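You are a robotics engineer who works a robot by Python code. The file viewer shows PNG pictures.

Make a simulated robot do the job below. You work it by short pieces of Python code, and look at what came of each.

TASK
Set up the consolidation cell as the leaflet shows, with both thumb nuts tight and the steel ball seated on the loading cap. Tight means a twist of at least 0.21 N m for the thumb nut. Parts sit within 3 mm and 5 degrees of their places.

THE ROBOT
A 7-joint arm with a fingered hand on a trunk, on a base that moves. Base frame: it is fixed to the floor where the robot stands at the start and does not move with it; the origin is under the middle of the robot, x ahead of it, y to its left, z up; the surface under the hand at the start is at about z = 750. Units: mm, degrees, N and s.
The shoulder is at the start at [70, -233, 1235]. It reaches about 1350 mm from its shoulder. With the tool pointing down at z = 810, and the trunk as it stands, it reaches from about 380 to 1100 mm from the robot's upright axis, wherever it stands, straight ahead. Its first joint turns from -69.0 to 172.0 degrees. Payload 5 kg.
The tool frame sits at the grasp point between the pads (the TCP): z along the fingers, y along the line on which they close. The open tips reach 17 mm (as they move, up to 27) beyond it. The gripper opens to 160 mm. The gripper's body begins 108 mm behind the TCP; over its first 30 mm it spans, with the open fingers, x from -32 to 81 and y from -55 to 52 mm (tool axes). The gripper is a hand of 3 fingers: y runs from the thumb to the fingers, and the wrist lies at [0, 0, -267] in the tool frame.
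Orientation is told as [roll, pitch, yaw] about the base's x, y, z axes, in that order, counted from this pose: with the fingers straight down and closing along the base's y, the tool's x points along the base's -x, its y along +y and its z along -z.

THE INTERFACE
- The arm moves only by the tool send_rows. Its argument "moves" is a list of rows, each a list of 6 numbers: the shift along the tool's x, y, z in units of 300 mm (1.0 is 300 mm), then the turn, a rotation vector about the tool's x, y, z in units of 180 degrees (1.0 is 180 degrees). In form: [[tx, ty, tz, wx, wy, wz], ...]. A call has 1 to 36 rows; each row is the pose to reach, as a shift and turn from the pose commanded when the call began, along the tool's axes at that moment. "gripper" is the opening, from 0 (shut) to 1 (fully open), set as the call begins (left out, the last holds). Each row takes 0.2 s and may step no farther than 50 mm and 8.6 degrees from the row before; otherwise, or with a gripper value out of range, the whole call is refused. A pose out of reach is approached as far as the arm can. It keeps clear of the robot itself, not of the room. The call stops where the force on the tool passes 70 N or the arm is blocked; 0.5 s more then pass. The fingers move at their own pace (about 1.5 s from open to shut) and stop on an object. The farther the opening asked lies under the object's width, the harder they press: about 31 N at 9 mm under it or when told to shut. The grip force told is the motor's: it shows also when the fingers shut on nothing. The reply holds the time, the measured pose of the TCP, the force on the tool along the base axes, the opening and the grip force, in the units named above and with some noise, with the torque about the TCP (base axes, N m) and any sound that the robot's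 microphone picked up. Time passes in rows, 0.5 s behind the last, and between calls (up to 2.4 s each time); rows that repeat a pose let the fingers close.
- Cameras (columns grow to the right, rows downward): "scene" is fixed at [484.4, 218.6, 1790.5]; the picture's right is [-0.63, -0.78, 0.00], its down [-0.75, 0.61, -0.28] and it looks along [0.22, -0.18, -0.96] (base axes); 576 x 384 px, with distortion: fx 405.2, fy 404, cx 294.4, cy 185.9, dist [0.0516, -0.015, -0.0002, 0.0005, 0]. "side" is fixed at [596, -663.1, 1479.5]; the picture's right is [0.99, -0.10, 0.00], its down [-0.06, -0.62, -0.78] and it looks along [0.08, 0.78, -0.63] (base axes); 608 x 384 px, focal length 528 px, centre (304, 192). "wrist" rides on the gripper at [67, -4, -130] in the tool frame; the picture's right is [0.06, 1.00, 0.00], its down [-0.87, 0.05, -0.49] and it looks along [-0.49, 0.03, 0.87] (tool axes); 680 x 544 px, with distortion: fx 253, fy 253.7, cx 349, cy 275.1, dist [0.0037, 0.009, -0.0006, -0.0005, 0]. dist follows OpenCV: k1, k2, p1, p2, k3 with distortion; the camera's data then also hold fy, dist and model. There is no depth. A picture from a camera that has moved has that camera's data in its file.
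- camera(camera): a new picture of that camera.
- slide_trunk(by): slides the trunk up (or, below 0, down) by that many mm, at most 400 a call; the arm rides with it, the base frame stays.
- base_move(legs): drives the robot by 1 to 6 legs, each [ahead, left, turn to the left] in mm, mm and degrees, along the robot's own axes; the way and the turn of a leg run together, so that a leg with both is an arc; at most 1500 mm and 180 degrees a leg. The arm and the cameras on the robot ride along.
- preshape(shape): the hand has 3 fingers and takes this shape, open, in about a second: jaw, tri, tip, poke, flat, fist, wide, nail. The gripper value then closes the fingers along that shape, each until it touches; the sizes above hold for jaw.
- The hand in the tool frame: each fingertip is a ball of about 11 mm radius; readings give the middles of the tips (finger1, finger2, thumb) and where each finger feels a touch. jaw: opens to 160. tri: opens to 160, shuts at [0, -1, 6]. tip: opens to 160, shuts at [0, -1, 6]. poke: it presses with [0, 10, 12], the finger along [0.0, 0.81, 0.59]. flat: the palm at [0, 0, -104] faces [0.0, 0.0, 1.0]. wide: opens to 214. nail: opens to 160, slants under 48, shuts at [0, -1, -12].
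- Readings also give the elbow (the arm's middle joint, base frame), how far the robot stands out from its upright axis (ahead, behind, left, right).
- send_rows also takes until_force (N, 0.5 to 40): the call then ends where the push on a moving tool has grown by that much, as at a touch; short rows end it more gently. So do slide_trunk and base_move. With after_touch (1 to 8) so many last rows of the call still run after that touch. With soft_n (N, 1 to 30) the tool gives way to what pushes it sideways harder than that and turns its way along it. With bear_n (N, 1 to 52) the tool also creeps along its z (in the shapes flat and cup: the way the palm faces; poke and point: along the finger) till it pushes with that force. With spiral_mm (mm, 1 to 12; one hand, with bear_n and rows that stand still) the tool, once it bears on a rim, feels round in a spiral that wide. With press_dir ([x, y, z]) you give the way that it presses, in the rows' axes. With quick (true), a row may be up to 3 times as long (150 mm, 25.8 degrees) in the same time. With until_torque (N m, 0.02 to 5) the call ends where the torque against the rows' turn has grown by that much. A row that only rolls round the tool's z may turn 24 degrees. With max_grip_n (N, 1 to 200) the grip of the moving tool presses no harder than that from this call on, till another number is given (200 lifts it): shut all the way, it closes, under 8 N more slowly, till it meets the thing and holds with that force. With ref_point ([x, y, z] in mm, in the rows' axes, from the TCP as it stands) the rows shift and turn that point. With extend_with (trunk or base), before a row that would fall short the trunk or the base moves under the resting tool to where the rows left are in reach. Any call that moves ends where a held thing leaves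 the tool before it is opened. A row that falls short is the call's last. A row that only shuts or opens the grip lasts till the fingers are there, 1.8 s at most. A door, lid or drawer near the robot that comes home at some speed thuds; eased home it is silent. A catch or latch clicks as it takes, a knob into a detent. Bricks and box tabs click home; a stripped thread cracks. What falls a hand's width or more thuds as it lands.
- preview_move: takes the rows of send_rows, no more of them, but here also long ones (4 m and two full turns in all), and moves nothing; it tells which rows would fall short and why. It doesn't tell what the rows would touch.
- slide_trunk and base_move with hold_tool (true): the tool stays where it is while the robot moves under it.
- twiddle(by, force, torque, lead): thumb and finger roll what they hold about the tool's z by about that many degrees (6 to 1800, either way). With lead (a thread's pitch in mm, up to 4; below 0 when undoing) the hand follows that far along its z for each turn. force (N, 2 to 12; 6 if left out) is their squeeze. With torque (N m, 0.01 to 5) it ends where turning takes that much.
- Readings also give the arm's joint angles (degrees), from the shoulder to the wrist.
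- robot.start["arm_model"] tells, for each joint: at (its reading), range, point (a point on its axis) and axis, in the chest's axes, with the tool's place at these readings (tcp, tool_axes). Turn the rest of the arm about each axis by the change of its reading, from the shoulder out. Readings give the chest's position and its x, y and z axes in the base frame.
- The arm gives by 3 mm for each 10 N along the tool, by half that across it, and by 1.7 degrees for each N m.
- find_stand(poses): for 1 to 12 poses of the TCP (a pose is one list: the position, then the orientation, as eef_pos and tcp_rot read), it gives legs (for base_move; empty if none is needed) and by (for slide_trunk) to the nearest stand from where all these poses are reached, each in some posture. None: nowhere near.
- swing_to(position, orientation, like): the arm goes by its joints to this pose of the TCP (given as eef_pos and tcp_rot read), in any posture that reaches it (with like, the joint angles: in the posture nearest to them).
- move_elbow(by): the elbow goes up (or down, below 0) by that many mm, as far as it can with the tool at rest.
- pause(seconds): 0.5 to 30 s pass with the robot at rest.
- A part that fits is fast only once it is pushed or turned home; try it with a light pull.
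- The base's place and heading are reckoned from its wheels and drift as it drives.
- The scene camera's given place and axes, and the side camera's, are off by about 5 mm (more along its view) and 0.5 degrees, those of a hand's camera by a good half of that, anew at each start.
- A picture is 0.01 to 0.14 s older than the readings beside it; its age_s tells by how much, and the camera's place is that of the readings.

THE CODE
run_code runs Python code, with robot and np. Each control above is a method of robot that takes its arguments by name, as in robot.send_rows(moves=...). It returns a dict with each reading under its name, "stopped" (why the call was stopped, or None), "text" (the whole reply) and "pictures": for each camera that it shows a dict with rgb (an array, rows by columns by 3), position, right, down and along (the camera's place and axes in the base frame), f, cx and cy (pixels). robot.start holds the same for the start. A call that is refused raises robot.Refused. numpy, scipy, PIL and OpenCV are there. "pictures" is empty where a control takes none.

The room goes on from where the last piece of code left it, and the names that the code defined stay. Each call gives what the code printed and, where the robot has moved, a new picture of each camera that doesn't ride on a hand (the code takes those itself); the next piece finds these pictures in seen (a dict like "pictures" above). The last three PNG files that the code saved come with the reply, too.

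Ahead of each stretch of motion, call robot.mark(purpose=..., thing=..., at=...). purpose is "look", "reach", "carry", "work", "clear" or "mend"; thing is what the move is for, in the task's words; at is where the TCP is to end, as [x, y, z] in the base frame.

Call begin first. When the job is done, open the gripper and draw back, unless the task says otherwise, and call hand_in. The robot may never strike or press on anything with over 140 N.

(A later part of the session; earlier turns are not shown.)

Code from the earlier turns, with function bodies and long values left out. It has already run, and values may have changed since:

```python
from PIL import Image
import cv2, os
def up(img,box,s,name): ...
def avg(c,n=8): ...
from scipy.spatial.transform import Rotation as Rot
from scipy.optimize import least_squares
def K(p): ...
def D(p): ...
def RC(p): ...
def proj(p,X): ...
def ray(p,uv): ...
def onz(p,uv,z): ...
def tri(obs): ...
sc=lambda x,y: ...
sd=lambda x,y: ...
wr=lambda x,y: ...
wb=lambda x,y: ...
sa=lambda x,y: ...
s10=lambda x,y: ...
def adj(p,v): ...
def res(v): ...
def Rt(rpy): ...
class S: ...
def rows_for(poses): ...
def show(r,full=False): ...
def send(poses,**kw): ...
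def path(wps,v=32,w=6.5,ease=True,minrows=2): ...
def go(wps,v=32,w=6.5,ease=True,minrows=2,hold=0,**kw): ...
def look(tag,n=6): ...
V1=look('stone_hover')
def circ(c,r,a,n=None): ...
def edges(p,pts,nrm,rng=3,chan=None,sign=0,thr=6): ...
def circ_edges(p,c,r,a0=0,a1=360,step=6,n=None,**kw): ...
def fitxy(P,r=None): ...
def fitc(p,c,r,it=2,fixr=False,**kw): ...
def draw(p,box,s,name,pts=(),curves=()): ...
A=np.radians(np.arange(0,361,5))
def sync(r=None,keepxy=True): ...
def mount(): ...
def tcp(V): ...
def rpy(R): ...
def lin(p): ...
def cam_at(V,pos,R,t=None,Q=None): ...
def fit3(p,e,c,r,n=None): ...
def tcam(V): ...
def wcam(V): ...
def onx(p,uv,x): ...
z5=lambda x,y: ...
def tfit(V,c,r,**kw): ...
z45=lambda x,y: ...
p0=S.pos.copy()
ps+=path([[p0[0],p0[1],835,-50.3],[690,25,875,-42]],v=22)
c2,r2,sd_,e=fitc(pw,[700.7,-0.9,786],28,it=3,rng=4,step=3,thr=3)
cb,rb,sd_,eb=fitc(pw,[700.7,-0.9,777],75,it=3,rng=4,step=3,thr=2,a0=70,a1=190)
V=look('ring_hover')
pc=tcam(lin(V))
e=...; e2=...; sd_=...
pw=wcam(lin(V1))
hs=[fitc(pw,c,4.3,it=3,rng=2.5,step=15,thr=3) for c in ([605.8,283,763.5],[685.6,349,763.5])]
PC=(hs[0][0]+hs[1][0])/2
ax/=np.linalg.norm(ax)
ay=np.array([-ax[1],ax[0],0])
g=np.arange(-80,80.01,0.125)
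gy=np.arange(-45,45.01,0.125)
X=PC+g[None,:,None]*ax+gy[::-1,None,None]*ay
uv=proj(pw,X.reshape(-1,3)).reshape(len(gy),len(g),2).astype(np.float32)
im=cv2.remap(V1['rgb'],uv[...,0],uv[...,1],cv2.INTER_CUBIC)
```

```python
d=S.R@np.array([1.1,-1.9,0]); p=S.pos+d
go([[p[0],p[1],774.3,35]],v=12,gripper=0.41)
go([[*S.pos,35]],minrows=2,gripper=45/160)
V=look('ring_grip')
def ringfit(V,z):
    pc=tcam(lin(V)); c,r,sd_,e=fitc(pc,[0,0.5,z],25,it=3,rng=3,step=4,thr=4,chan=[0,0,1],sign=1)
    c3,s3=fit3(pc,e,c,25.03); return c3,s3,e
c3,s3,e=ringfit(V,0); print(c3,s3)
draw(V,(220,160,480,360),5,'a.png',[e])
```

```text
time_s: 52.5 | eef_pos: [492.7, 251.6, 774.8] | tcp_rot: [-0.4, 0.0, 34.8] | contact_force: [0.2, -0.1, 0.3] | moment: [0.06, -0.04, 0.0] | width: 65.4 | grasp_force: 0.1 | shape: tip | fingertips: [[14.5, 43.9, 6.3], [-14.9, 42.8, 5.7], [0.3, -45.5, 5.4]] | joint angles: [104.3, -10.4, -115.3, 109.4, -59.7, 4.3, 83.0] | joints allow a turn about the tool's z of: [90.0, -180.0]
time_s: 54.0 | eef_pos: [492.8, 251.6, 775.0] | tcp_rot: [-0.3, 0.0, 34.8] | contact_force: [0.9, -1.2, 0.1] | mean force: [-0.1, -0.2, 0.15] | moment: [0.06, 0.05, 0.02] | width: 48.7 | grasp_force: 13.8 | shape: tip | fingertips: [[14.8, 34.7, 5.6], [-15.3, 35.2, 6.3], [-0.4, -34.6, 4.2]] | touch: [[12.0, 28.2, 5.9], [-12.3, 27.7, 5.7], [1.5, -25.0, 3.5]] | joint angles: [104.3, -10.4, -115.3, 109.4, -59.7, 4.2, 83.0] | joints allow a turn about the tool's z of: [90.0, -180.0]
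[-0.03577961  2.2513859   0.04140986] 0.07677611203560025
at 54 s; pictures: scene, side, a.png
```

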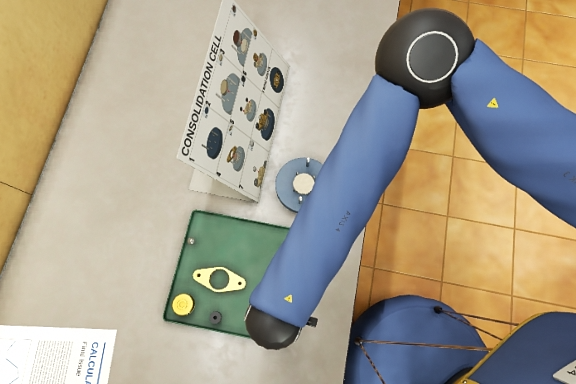

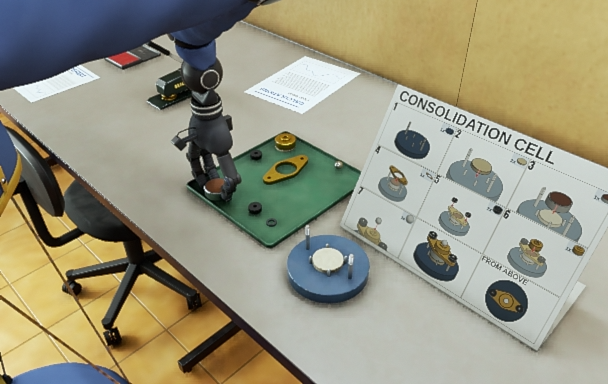

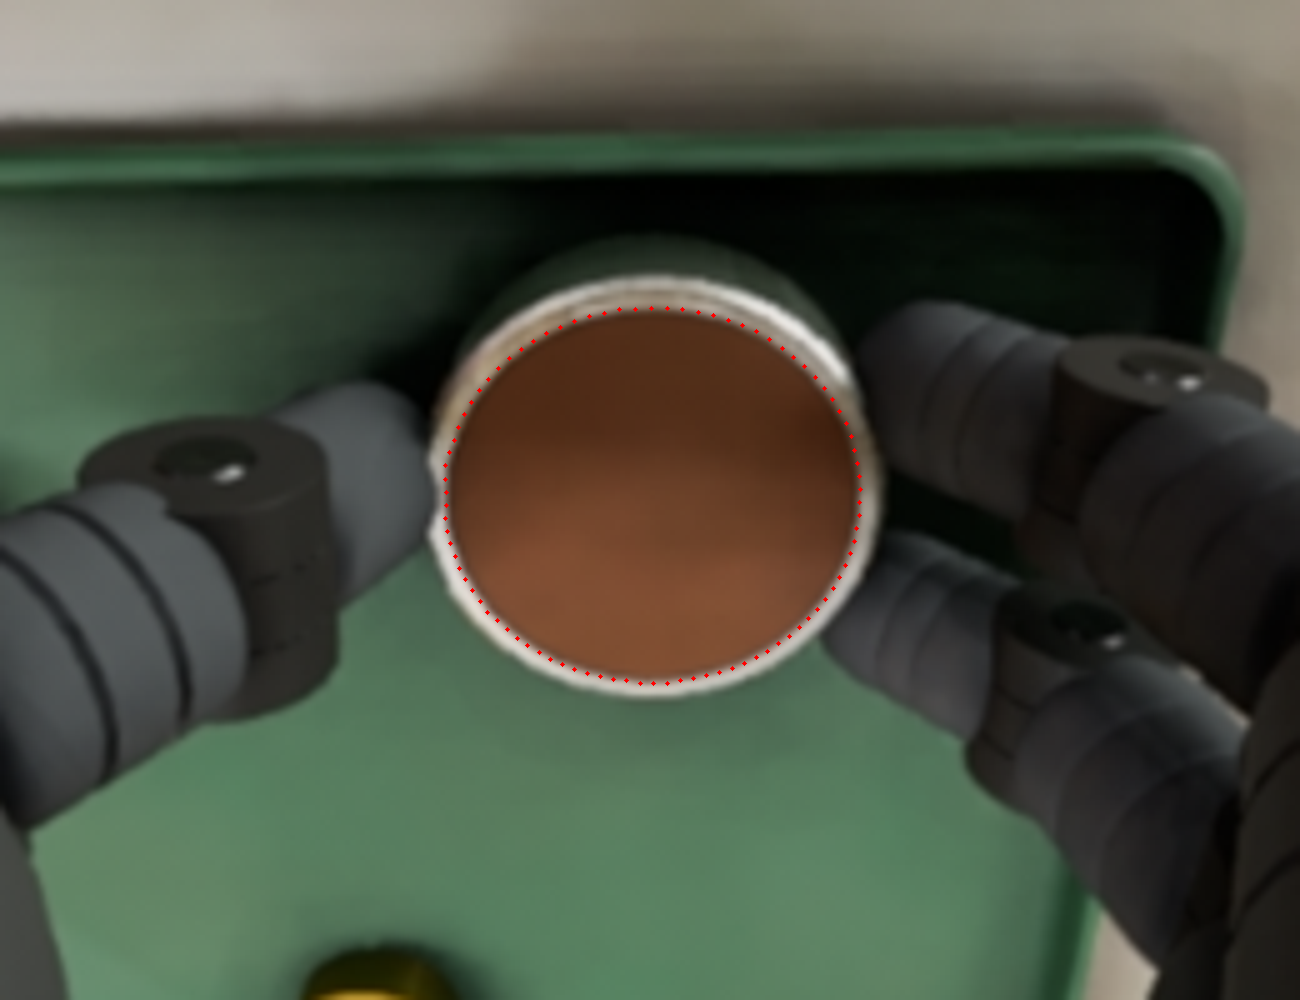

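```python
robot.mark(purpose='carry',thing='specimen ring',at=[700,-1,806])
p0=S.pos.copy()
send([(p0+[0,0,d],S.R) for d in (1,4,10,18)],gripper=41.5/160)
V=look('ring_lift'); c3,s3,e=ringfit(V,0); print(c3,s3)
draw(V,(220,160,480,360),5,'a.png',[e])
```

```text
time_s: 55.3 | eef_pos: [493.8, 251.3, 791.3] | tcp_rot: [-0.4, -0.1, 34.8] | contact_force: [-0.4, 0.3, -2.5] | moment: [-0.02, -0.01, 0.02] | width: 47.8 | grasp_force: 22.9 | shape: tip | fingertips: [[14.8, 34.7, 5.6], [-15.3, 35.2, 6.3], [-0.4, -34.6, 4.2]] | touch: [[11.4, 28.6, 6.1], [-11.6, 28.0, 6.0], [0.9, -25.6, 3.8]] | joint angles: [105.5, -9.9, -113.9, 110.1, -60.5, 5.3, 83.4] | joints allow a turn about the tool's z of: [90.0, -180.0]
[-0.15961652  2.20676853  0.49895231] 0.1100396928663387
at 55 s; pictures: scene, side, a.png
```

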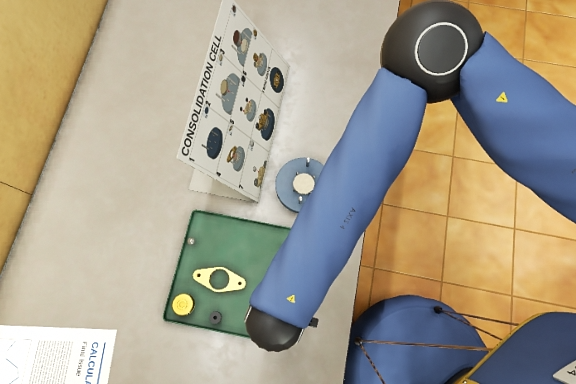

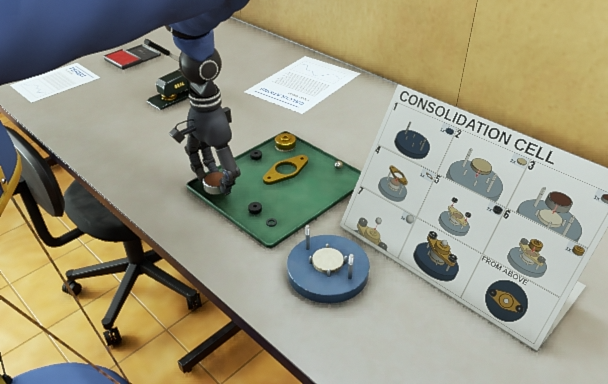

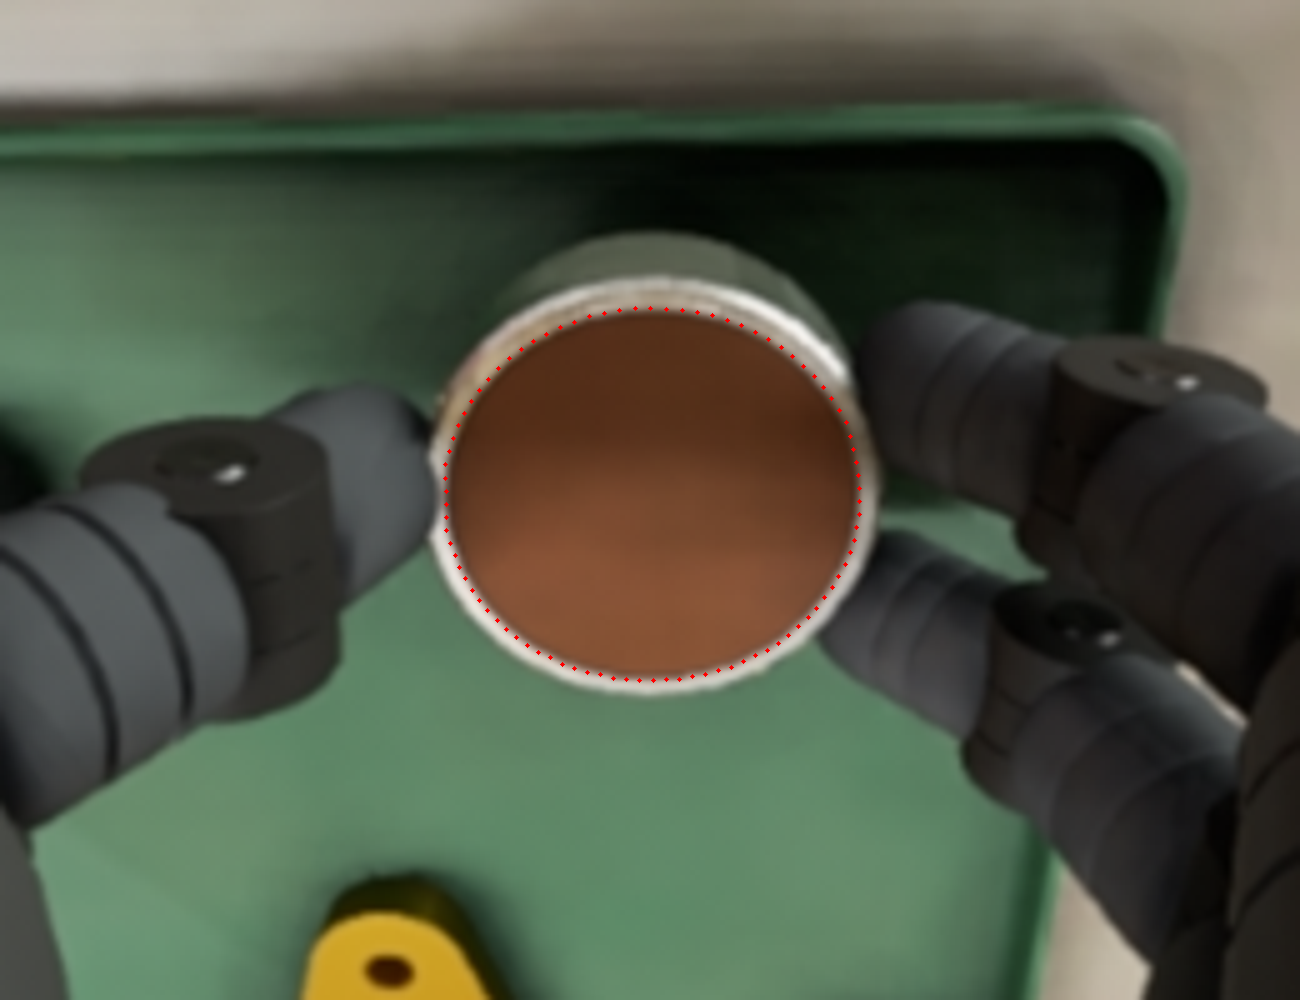

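```python
BC=np.array([700.0,-0.15,777.0])
go([[520,220,845,22],[640,72,872,-32],[698.2,-1.45,868,-50.3],[698.2,-1.45,818,-50.3]],v=28)
V=look('ring_near'); c3,s3,e=ringfit(V,0); print('ring',c3,s3)
def basefit(V,a0=-70,a1=65):
    pc=tcam(lin(V)); zt=V['eef'][2]-777
    c0=Rt(V['rot']).T@(BC-V['eef'])
    cb,rb,sd_,eb=fitc(pc,[c0[0],c0[1],zt],74.9,it=3,rng=5,step=3,thr=2,a0=a0,a1=a1)
    cf=fitc(pc,[c0[0],c0[1],zt],74.9,it=3,rng=5,step=3,thr=2,a0=a0,a1=a1,fixr=True)[0]
    c1,r1,sd1,e1=fitc(pc,[cf[0]+52,cf[1],zt-57],3,it=3,rng=5,step=15,thr=3)
    print('base',cb.round(2),round(rb,2),round(sd_,2),'fixed r',cf.round(2),'stud1',c1.round(2),round(r1,2)); return cf,c1,eb,e1
cf,c1,eb,e1=basefit(V)
def tiltfit(pc,e,c,r):
    def f(v):
        n=np.array([v[3],v[4],1.]); n/=np.linalg.norm(n); d=ray(pc,e); t=((v[:3]-pc['position'])@n)/(d@n); X=pc['position']+d*t[:,None]
        return np.linalg.norm(X-v[:3],axis=1)-r
    s=least_squares(f,[*c,0,0],loss='soft_l1',f_scale=.1); return s.x[:3].round(2),np.degrees(s.x[3:]).round(2),np.std(s.fun)
print(tiltfit(tcam(V),e,c3,25.03))
draw(V,(200,100,500,400),4.5,'a.png',[e,eb,e1],[circ(c3+[0,0,20],27.8,A)])
```

```text
time_s: 59.6 | eef_pos: [696.4, -2.0, 819.4] | tcp_rot: [0.0, 0.0, -50.1] | contact_force: [-0.6, -1.2, -2.2] | moment: [0.01, 0.01, 0.03] | width: 48.2 | grasp_force: 22.5 | shape: tip | fingertips: [[14.8, 34.7, 5.6], [-15.3, 35.2, 6.3], [-0.4, -34.6, 4.2]] | touch: [[12.7, 27.4, 6.1], [-11.9, 28.2, 6.0], [0.9, -25.2, 3.6]] | joint angles: [104.3, 18.9, -115.5, 107.2, -66.5, 6.5, 136.8] | joints allow a turn about the tool's z of: [40.0, -320.0]
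ring [-0.15952894  2.1907449   0.47441493] 0.11301362409410605
base [ 0.57  3.37 42.4 ] 74.97 0.22 fixed r [ 0.65  3.36 42.4 ] stud1 [ 52.1    3.77 -14.6 ] 2.94
(array([ 0.06,  2.21, -0.11]), array([ 0.86, -0.67]), np.float64(0.08439113159524948))
at 60 s; pictures: scene, side, a.png
```

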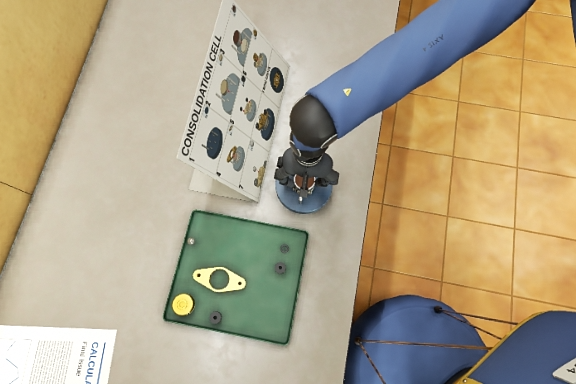

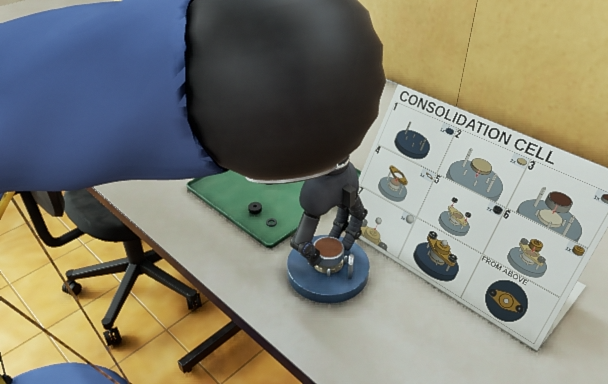

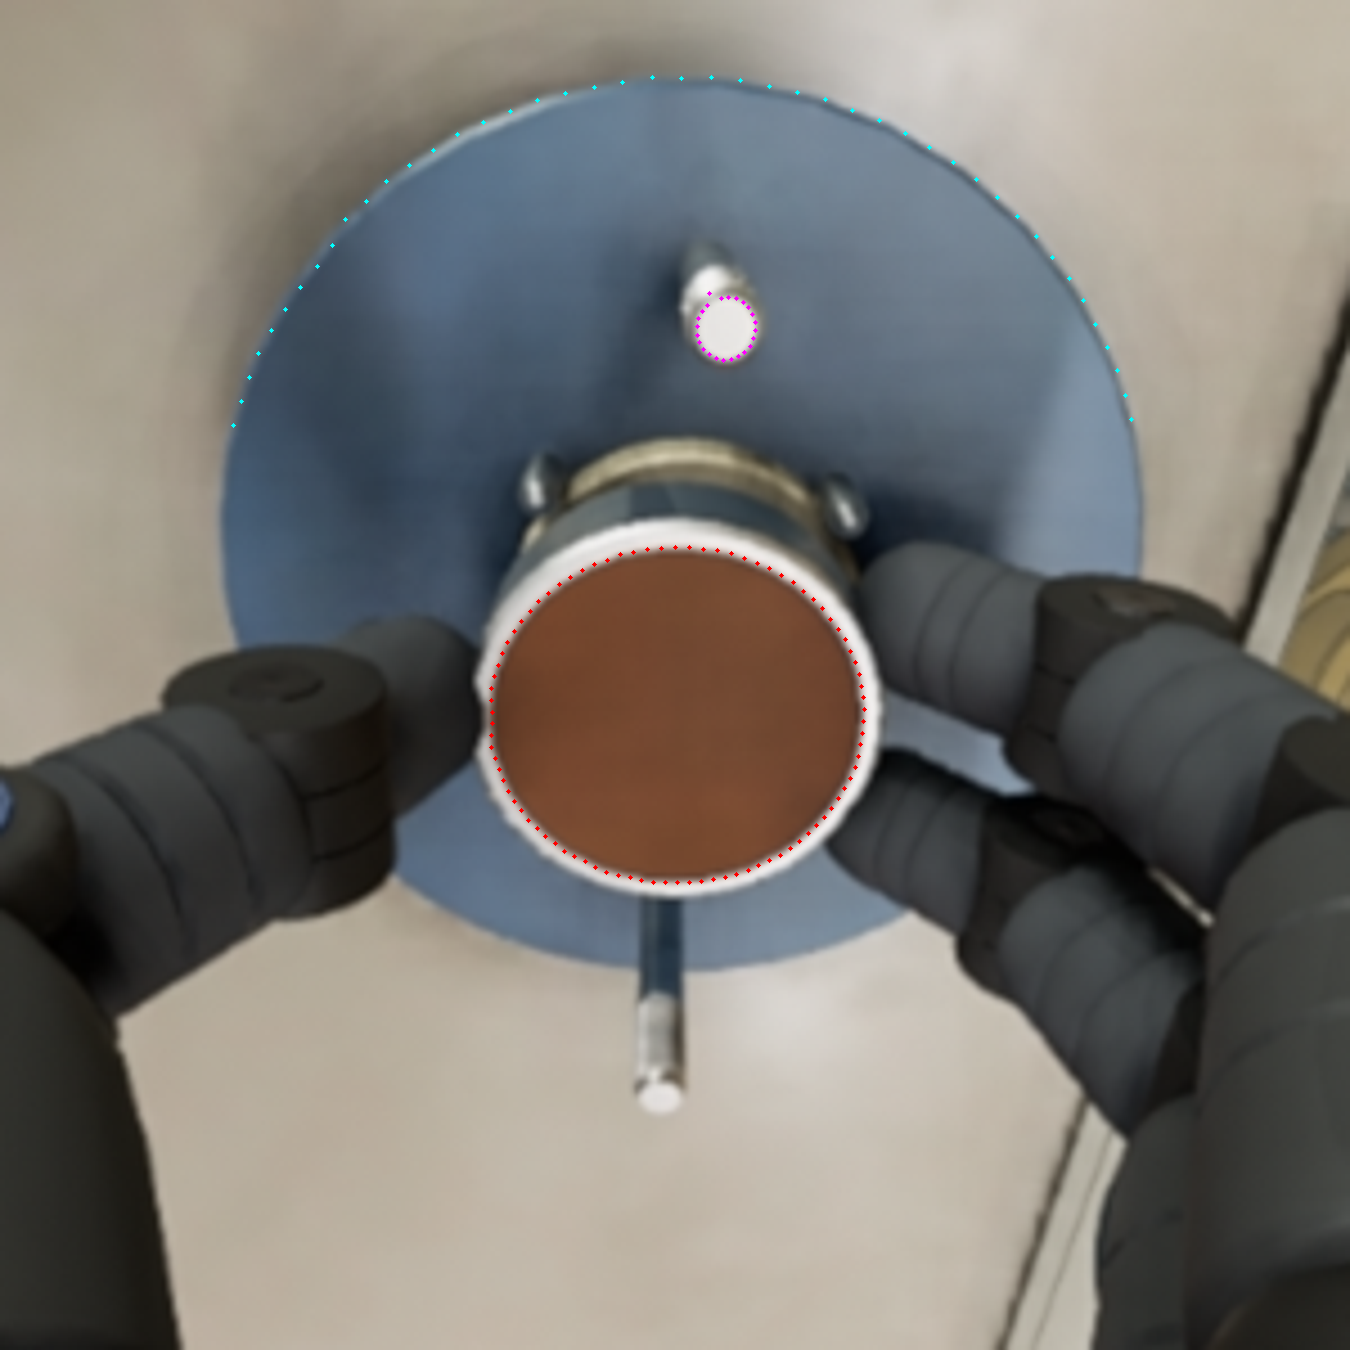

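```python
d=S.R@np.array([0.4,1.1,0]); p=S.pos+d
ps=[(np.array([p[0],p[1],z]),S.R) for z in np.arange(816,801.9,-2.0)]
send(ps,until_force=4.0)
V=look('ring_down'); c3,s3,e=ringfit(V,0); print('ring',c3,s3,tiltfit(tcam(V),e,c3,25.03))
cf,c1,eb,e1=basefit(V)
draw(V,(200,100,500,400),4.5,'a.png',[e,eb,e1],[circ(c3+[0,0,20],27.8,A)])
sp=avg('side'); up(sp['rgb'],(280,210,380,310),10,'b.png')
```

```text
time_s: 61.6 | eef_pos: [697.8, -2.1, 807.1] | tcp_rot: [0.0, 0.0, -50.1] | contact_force: [0.7, -0.3, -0.6] | moment: [0.0, -0.03, 0.0] | width: 47.9 | grasp_force: 22.9 | shape: tip | fingertips: [[14.8, 34.7, 5.6], [-15.2, 34.2, 5.9], [-0.4, -34.6, 4.2]] | touch: [[12.7, 28.0, 5.9], [-12.4, 27.6, 6.1], [1.3, -24.5, 4.6]] | joint angles: [103.3, 18.7, -115.7, 106.7, -66.3, 5.7, 136.6] | joints allow a turn about the tool's z of: [40.0, -320.0] | stopped in row 7: the force on the tool changed by as much as was asked; the commanded pose now lies on the row's line, as far along as the tool got
ring [-0.03324888  2.0367005   0.11411769] 0.10648785856026356 (array([ 0.1 ,  2.05, -0.22]), array([ 0.49, -0.46]), np.float64(0.09903816604495984))
base [ 0.21  2.05 30.1 ] 74.56 0.27 fixed r [-0.21  2.09 30.1 ] stud1 [ 51.62   2.53 -26.9 ] 2.94
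at 62 s; pictures: scene, side, a.png, b.png
```

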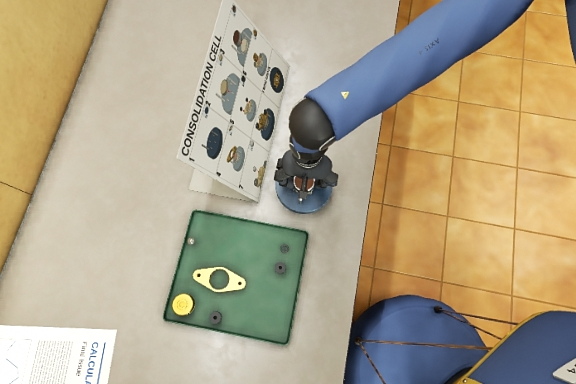

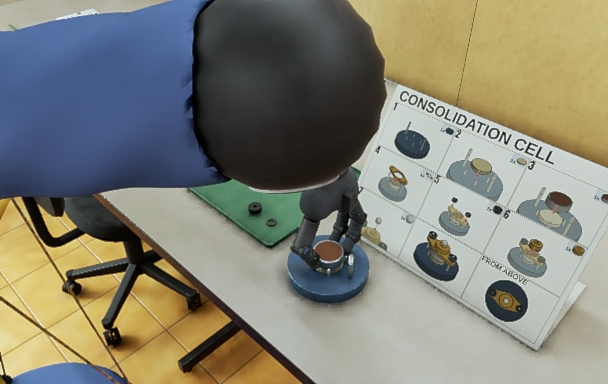

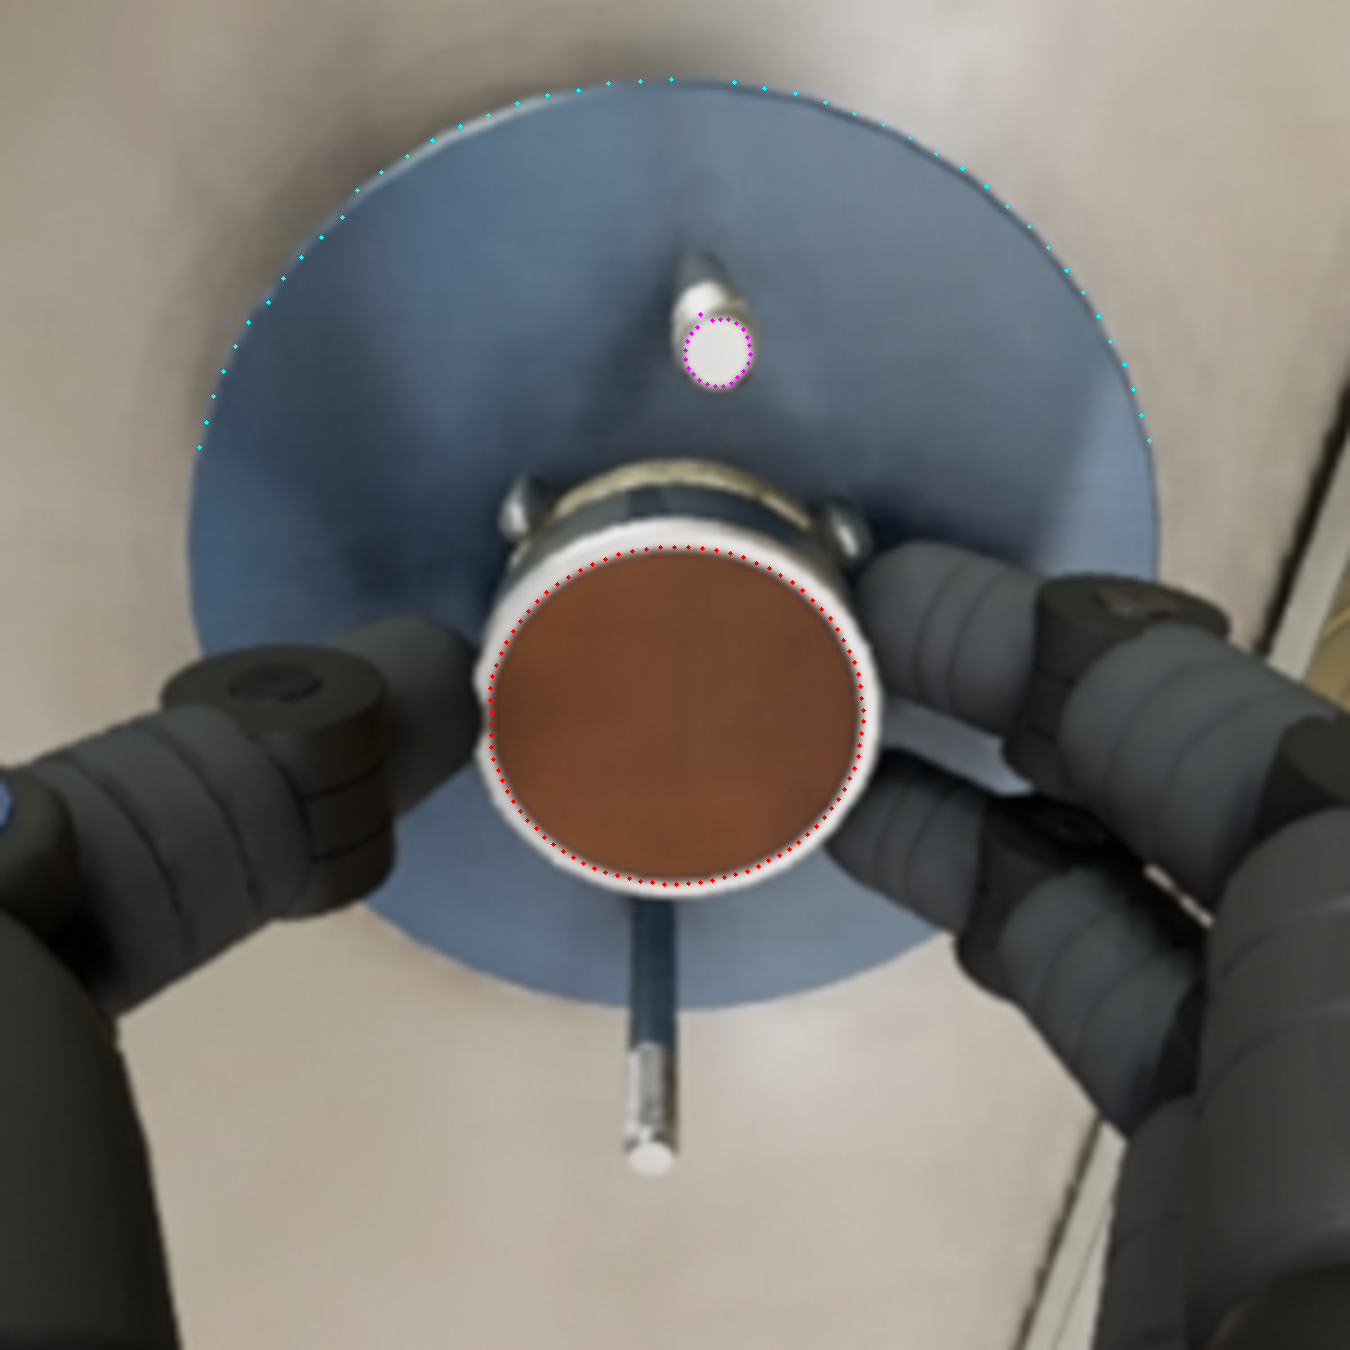

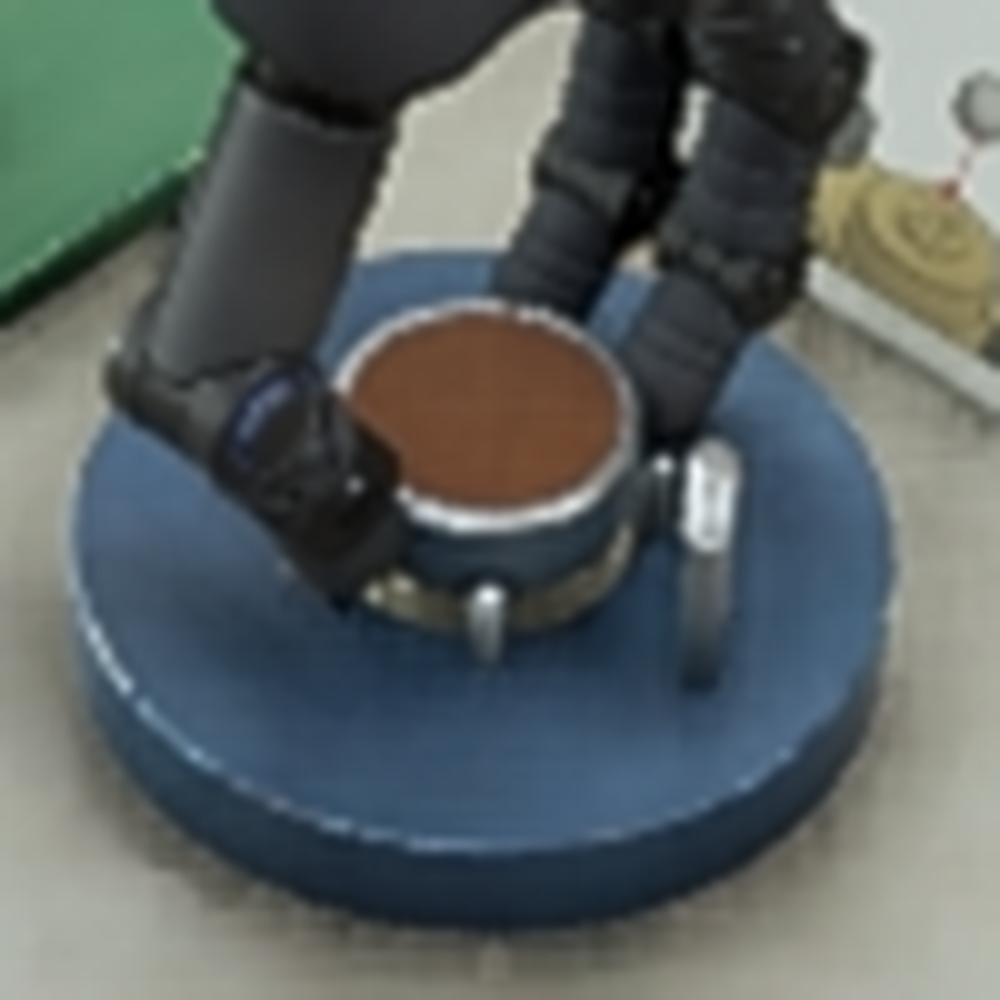

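```python
sync()
robot.mark(purpose='clear',thing='specimen ring',at=[690,30,880])
p0=S.pos.copy()
ps=[(p0+[0,0,d],S.R) for d in (0,1,6)]
S.pos=p0+[0,0,6]; ps+=path([[p0[0],p0[1],850,-50.3],[690,25,880,-42]],v=24); S.pos=p0
send(ps,gripper=62/160)
V=look('ring_left'); up(V['rgb'],(200,100,500,400),4,'a.png')
robot.mark(purpose='reach',thing='clamp plate',at=[645,317,760])
show(robot.preshape(shape='nail'))
go([[655,210,870,15],[645,317.3,800,39.5]],v=30,gripper=62/160)
V=look('plate_hover')
up(V['rgb'],(140,20,560,420),3.2,'b.png')
```

```text
time_s: 64.3 | eef_pos: [689.9, 24.9, 880.5] | tcp_rot: [0.0, 0.0, -41.8] | contact_force: [0.0, 0.4, 0.7] | moment: [-0.01, 0.0, 0.0] | width: 63.1 | grasp_force: 0.1 | shape: tip | fingertips: [[15.3, 40.5, 5.9], [-14.5, 40.7, 5.8], [0.5, -42.3, 4.4]] | joint angles: [108.4, 17.2, -112.4, 108.1, -68.9, 11.2, 131.5] | joints allow a turn about the tool's z of: [40.0, -310.0]
time_s: 65.2 | eef_pos: [689.9, 23.7, 881.6] | tcp_rot: [0.1, -0.1, -42.0] | contact_force: [-0.2, -0.5, -0.4] | moment: [0.0, -0.03, 0.0] | width: 159.8 | grasp_force: 0.1 | shape: nail | fingertips: [[14.9, 89.1, 7.3], [-15.6, 89.5, 7.0], [-0.4, -89.9, 6.3]] | joint angles: [108.4, 17.3, -112.4, 108.1, -68.9, 11.2, 131.5]
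time_s: 68.9 | eef_pos: [644.2, 316.9, 799.9] | tcp_rot: [-0.3, 0.1, 39.5] | contact_force: [-0.2, 0.3, -0.8] | moment: [0.01, -0.03, 0.0] | width: 61.1 | grasp_force: 0.1 | shape: nail | fingertips: [[15.0, 41.6, -0.6], [-15.4, 41.2, -1.5], [-0.3, -42.7, -1.7]] | joint angles: [106.1, -14.5, -118.3, 87.1, -58.6, 16.8, 62.8] | joints allow a turn about the tool's z of: [120.0, -250.0]
at 69 s; pictures: scene, side, a.png, b.png
```

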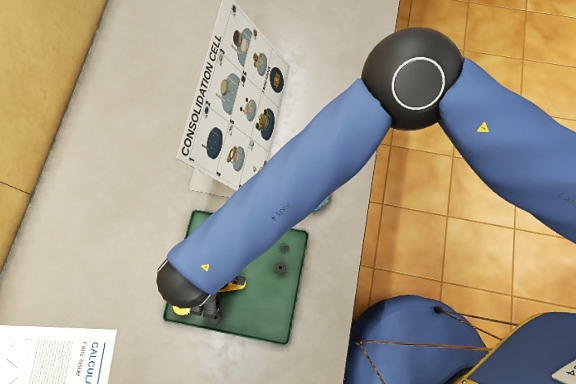

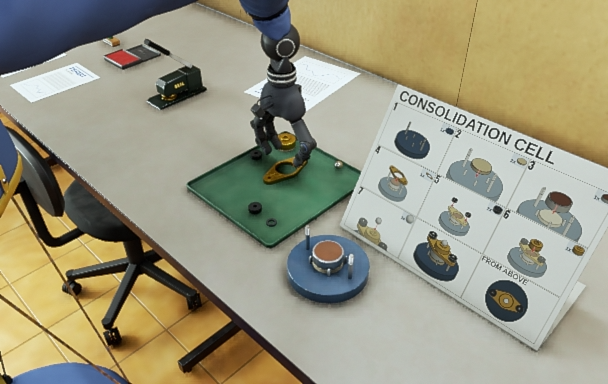

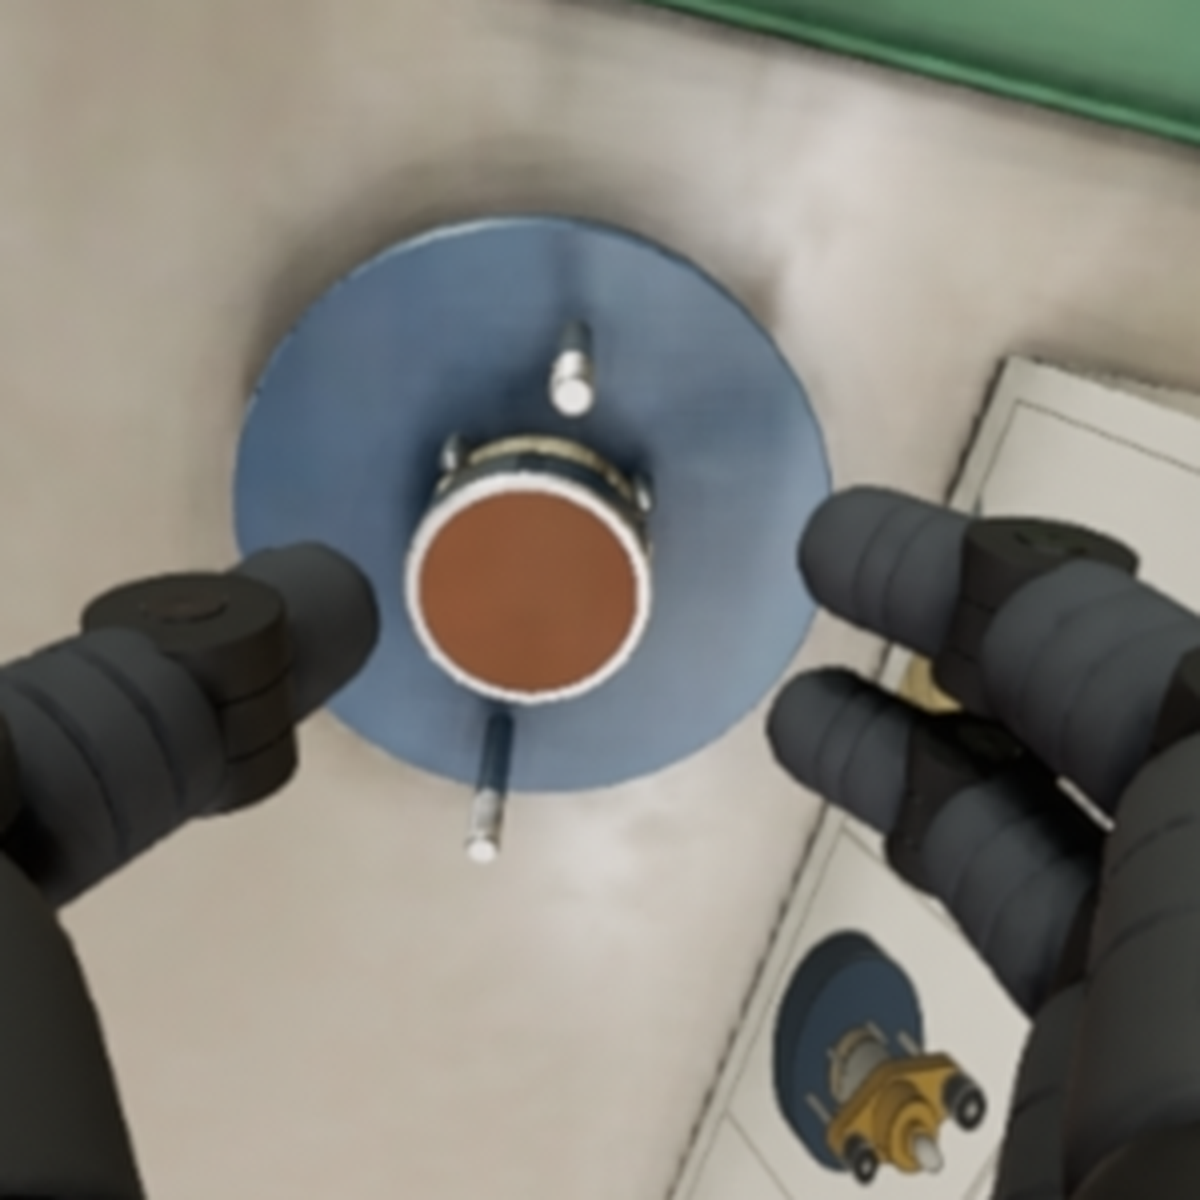

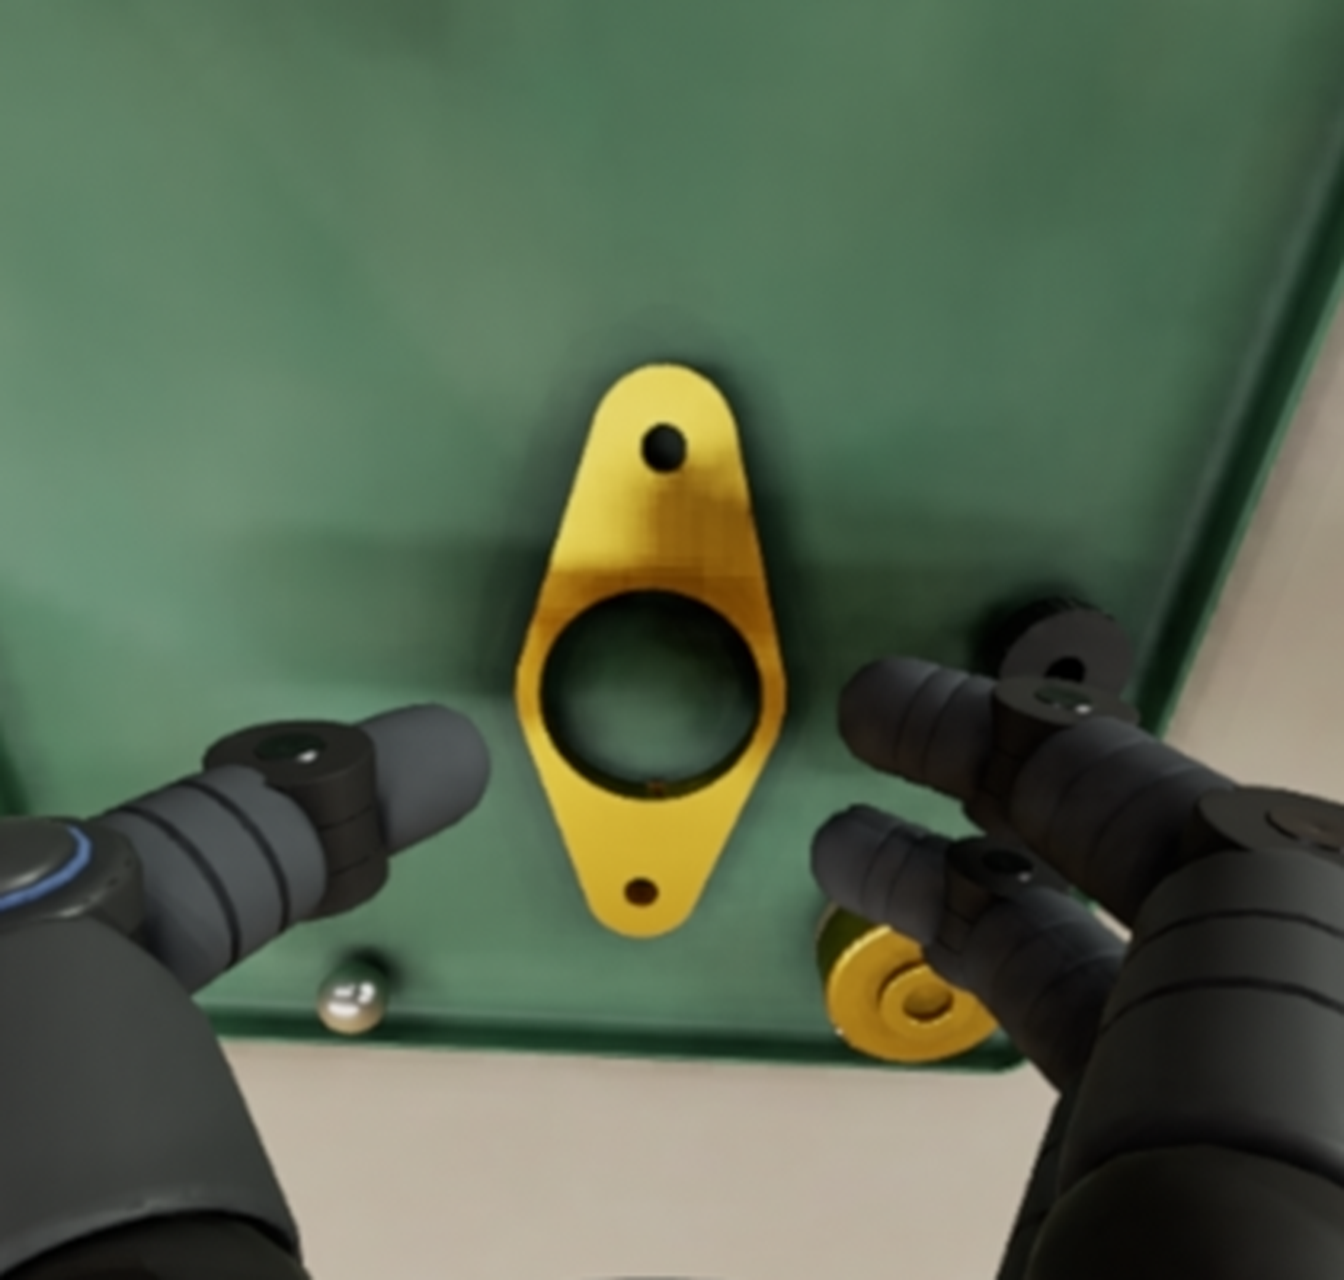

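```python
def platefit(V,c,th=0,free=False,tilt=False,verbose=True,rng=3):
    pc=tcam(lin(V)); v=np.array([*c,th,0,0],float); rs=np.array([4.6,25.4])
    def frame(v):
        Rp=Rot.from_euler('zyx',[v[3],v[4],v[5]],degrees=True).as_matrix(); return v[:3],Rp
    for it in range(3):
        o,Rp=frame(v); Es=[]
        for x,r,st in ((52,rs[0],15),(-52,rs[0],15),(0,rs[1],4)):
            Es.append(circ_edges(pc,o+Rp@[x,0,0],r,step=st,n=Rp[:,2],rng=rng if it==0 else 2,chan=[1,0,0],sign=1,thr=3))
        def f(w):
            vv=np.r_[w[:4],(w[6:8] if tilt else [0,0])]; o,Rp=frame(vv); n=Rp[:,2]; out=[]
            for e,x,r in zip(Es,(52,-52,0),(w[4],w[4],w[5])):
                d=ray(pc,e); X=pc['position']+d*(((o-pc['position'])@n)/(d@n))[:,None]
                out+=list(np.linalg.norm(X-(o+Rp@[x,0,0]),axis=1)-r)
            if not free: out+=[(w[5]-RB)*5]
            return np.array(out)
        s=least_squares(f,np.r_[v[:4],rs,(v[4:6] if tilt else [])],loss='soft_l1',f_scale=.1); v[:4]=s.x[:4]; rs=s.x[4:6]
        if tilt: v[4:6]=s.x[6:8]
    if verbose: print('plate',v.round(2),rs.round(2),round(np.std(s.fun),2),[len(e) for e in Es])
    return v,frame(v),Es
RB=25.4
v,fr,Es=platefit(V,[0,0,36],free=True,rng=5)
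v,fr,Es=platefit(V,v[:3],free=True,tilt=True)
draw(V,(270,110,430,330),6,'a.png',Es,[circ(v[:3]+[0,0,t],25.4,A) for t in (8,10)])
```

```text
plate [ 0.48 -2.78 35.09 -0.12  0.    0.  ] [ 4.62 25.52] 0.07 [24, 24, 90]
plate [ 0.58 -2.78 34.69 -0.12  0.38 -0.05] [ 4.62 25.5 ] 0.06 [24, 24, 90]
at 69 s; pictures: a.png
```

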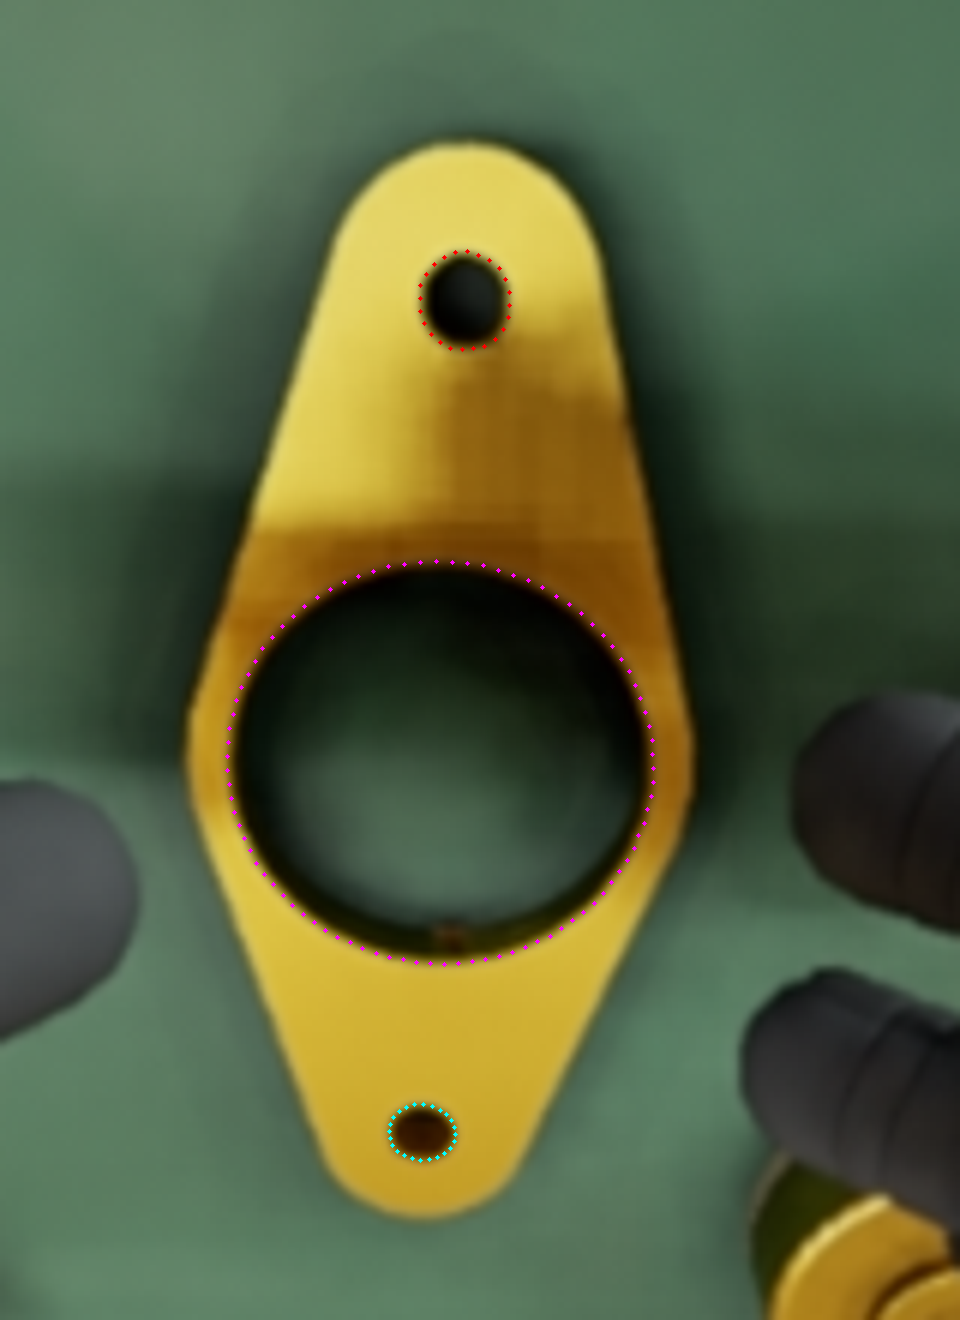

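```python
RB=25.5
d=S.R@np.array([0.5,-2.8,0]); p=S.pos+d
go([[p[0],p[1],766.5,39.4]],v=10)
go([[*S.pos,39.4]],minrows=7,gripper=56.5/160,bear_n=9)
V=look('p1'); v,fr,Es=platefit(V,[0,0,-4],rng=5)
```

```text
time_s: 70.4 | eef_pos: [646.4, 313.4, 766.1] | tcp_rot: [-0.2, -0.1, 39.6] | contact_force: [0.4, 0.0, -0.1] | moment: [0.0, 0.0, -0.02] | width: 61.1 | grasp_force: 0.0 | shape: nail | fingertips: [[15.0, 41.6, -0.6], [-15.4, 41.2, -1.5], [-0.3, -42.7, -1.7]] | joint angles: [103.5, -14.5, -119.2, 86.1, -58.5, 14.8, 61.8] | joints allow a turn about the tool's z of: [120.0, -240.0]
time_s: 72.5 | eef_pos: [646.7, 314.1, 760.6] | tcp_rot: [-0.7, 0.0, 39.7] | contact_force: [-0.6, -0.4, 7.5] | mean force: [0.12, -0.91, 6.63] | moment: [-0.05, -0.08, -0.04] | width: 55.8 | grasp_force: 0.4 | shape: nail | fingertips: [[14.5, 38.2, -6.0], [-15.1, 37.9, -4.7], [0.4, -39.7, -7.0]] | touch: [-, [-14.3, 32.8, 3.5], [0.2, -33.2, 5.1]] | joint angles: [103.0, -14.8, -119.6, 85.7, -58.5, 14.3, 61.7] | joints allow a turn about the tool's z of: [120.0, -240.0]
plate [-0.54  1.06 -4.1  -0.04  0.    0.  ] [ 4.63 25.5 ] 0.07 [24, 24, 90]
at 73 s; pictures: scene, side
```

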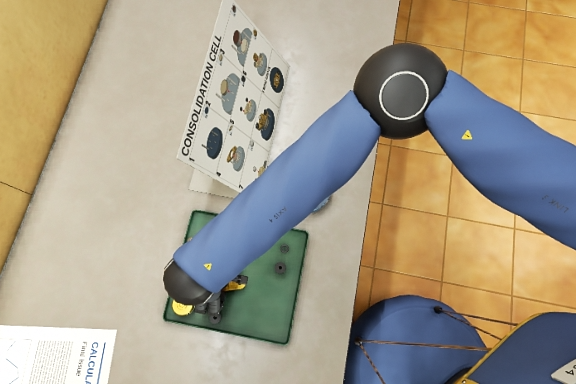

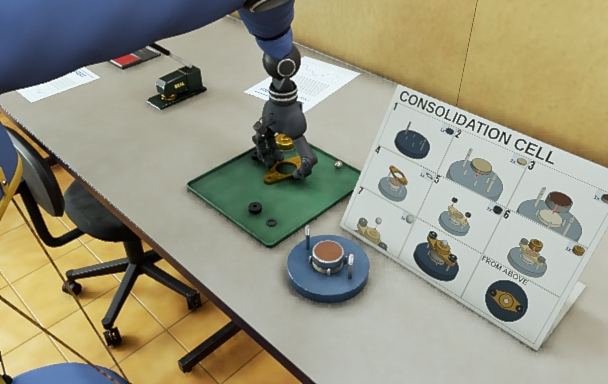

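```python
sync(); S.pos[2]-=2.3
go([[*S.pos,39.4]],minrows=4,gripper=51.5/160,bear_n=10)
V=look('p2'); v,fr,Es=platefit(V,[0,1,-6],rng=5,tilt=True)
sync(); S.pos[2]-=2.5
go([[*S.pos,39.4]],minrows=4,gripper=46/160,bear_n=10)
V=look('p3'); v,fr,Es=platefit(V,[0,1,-8],rng=5,tilt=True)
draw(V,(210,100,490,380),4.5,'a.png',Es)
sp=avg('side'); up(sp['rgb'],(240,120,340,200),12,'b.png')
```

```text
time_s: 73.9 | eef_pos: [646.6, 315.1, 759.2] | tcp_rot: [-0.4, 0.0, 39.6] | contact_force: [1.8, -0.6, 6.7] | mean force: [-0.06, -0.11, 8.04] | moment: [-0.01, -0.04, -0.04] | width: 54.8 | grasp_force: 11.8 | shape: nail | fingertips: [[14.6, 36.3, -7.4], [-15.8, 37.1, -5.3], [0.2, -37.0, -8.2]] | touch: [[13.6, 27.6, -4.9], [-12.4, 29.3, -0.6], [-0.2, -29.5, -1.6]] | joint angles: [102.9, -14.7, -119.6, 85.8, -58.3, 14.2, 61.7] | joints allow a turn about the tool's z of: [120.0, -240.0]
plate [-0.53  0.89 -5.34 -0.09  0.26 -0.13] [ 4.64 25.49] 0.06 [24, 24, 90]
time_s: 75.1 | eef_pos: [646.2, 315.9, 759.2] | tcp_rot: [-0.3, -0.2, 39.6] | contact_force: [-0.8, -0.1, 8.2] | mean force: [-1.69, -1.26, 8.88] | moment: [0.07, -0.01, -0.05] | width: 53.4 | grasp_force: 26.9 | shape: nail | fingertips: [[15.1, 35.2, -8.1], [-15.2, 35.5, -7.1], [-0.5, -36.3, -9.4]] | touch: [[13.6, 27.9, -6.0], [-13.0, 29.4, -2.5], [-0.5, -28.7, -4.6]] | joint angles: [102.7, -14.6, -119.6, 85.7, -58.2, 14.1, 61.7] | joints allow a turn about the tool's z of: [120.0, -240.0]
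plate [-0.59  0.53 -6.41 -0.24  0.13 -0.05] [ 4.65 25.49] 0.08 [24, 24, 90]
at 75 s; pictures: scene, side, a.png, b.png
```

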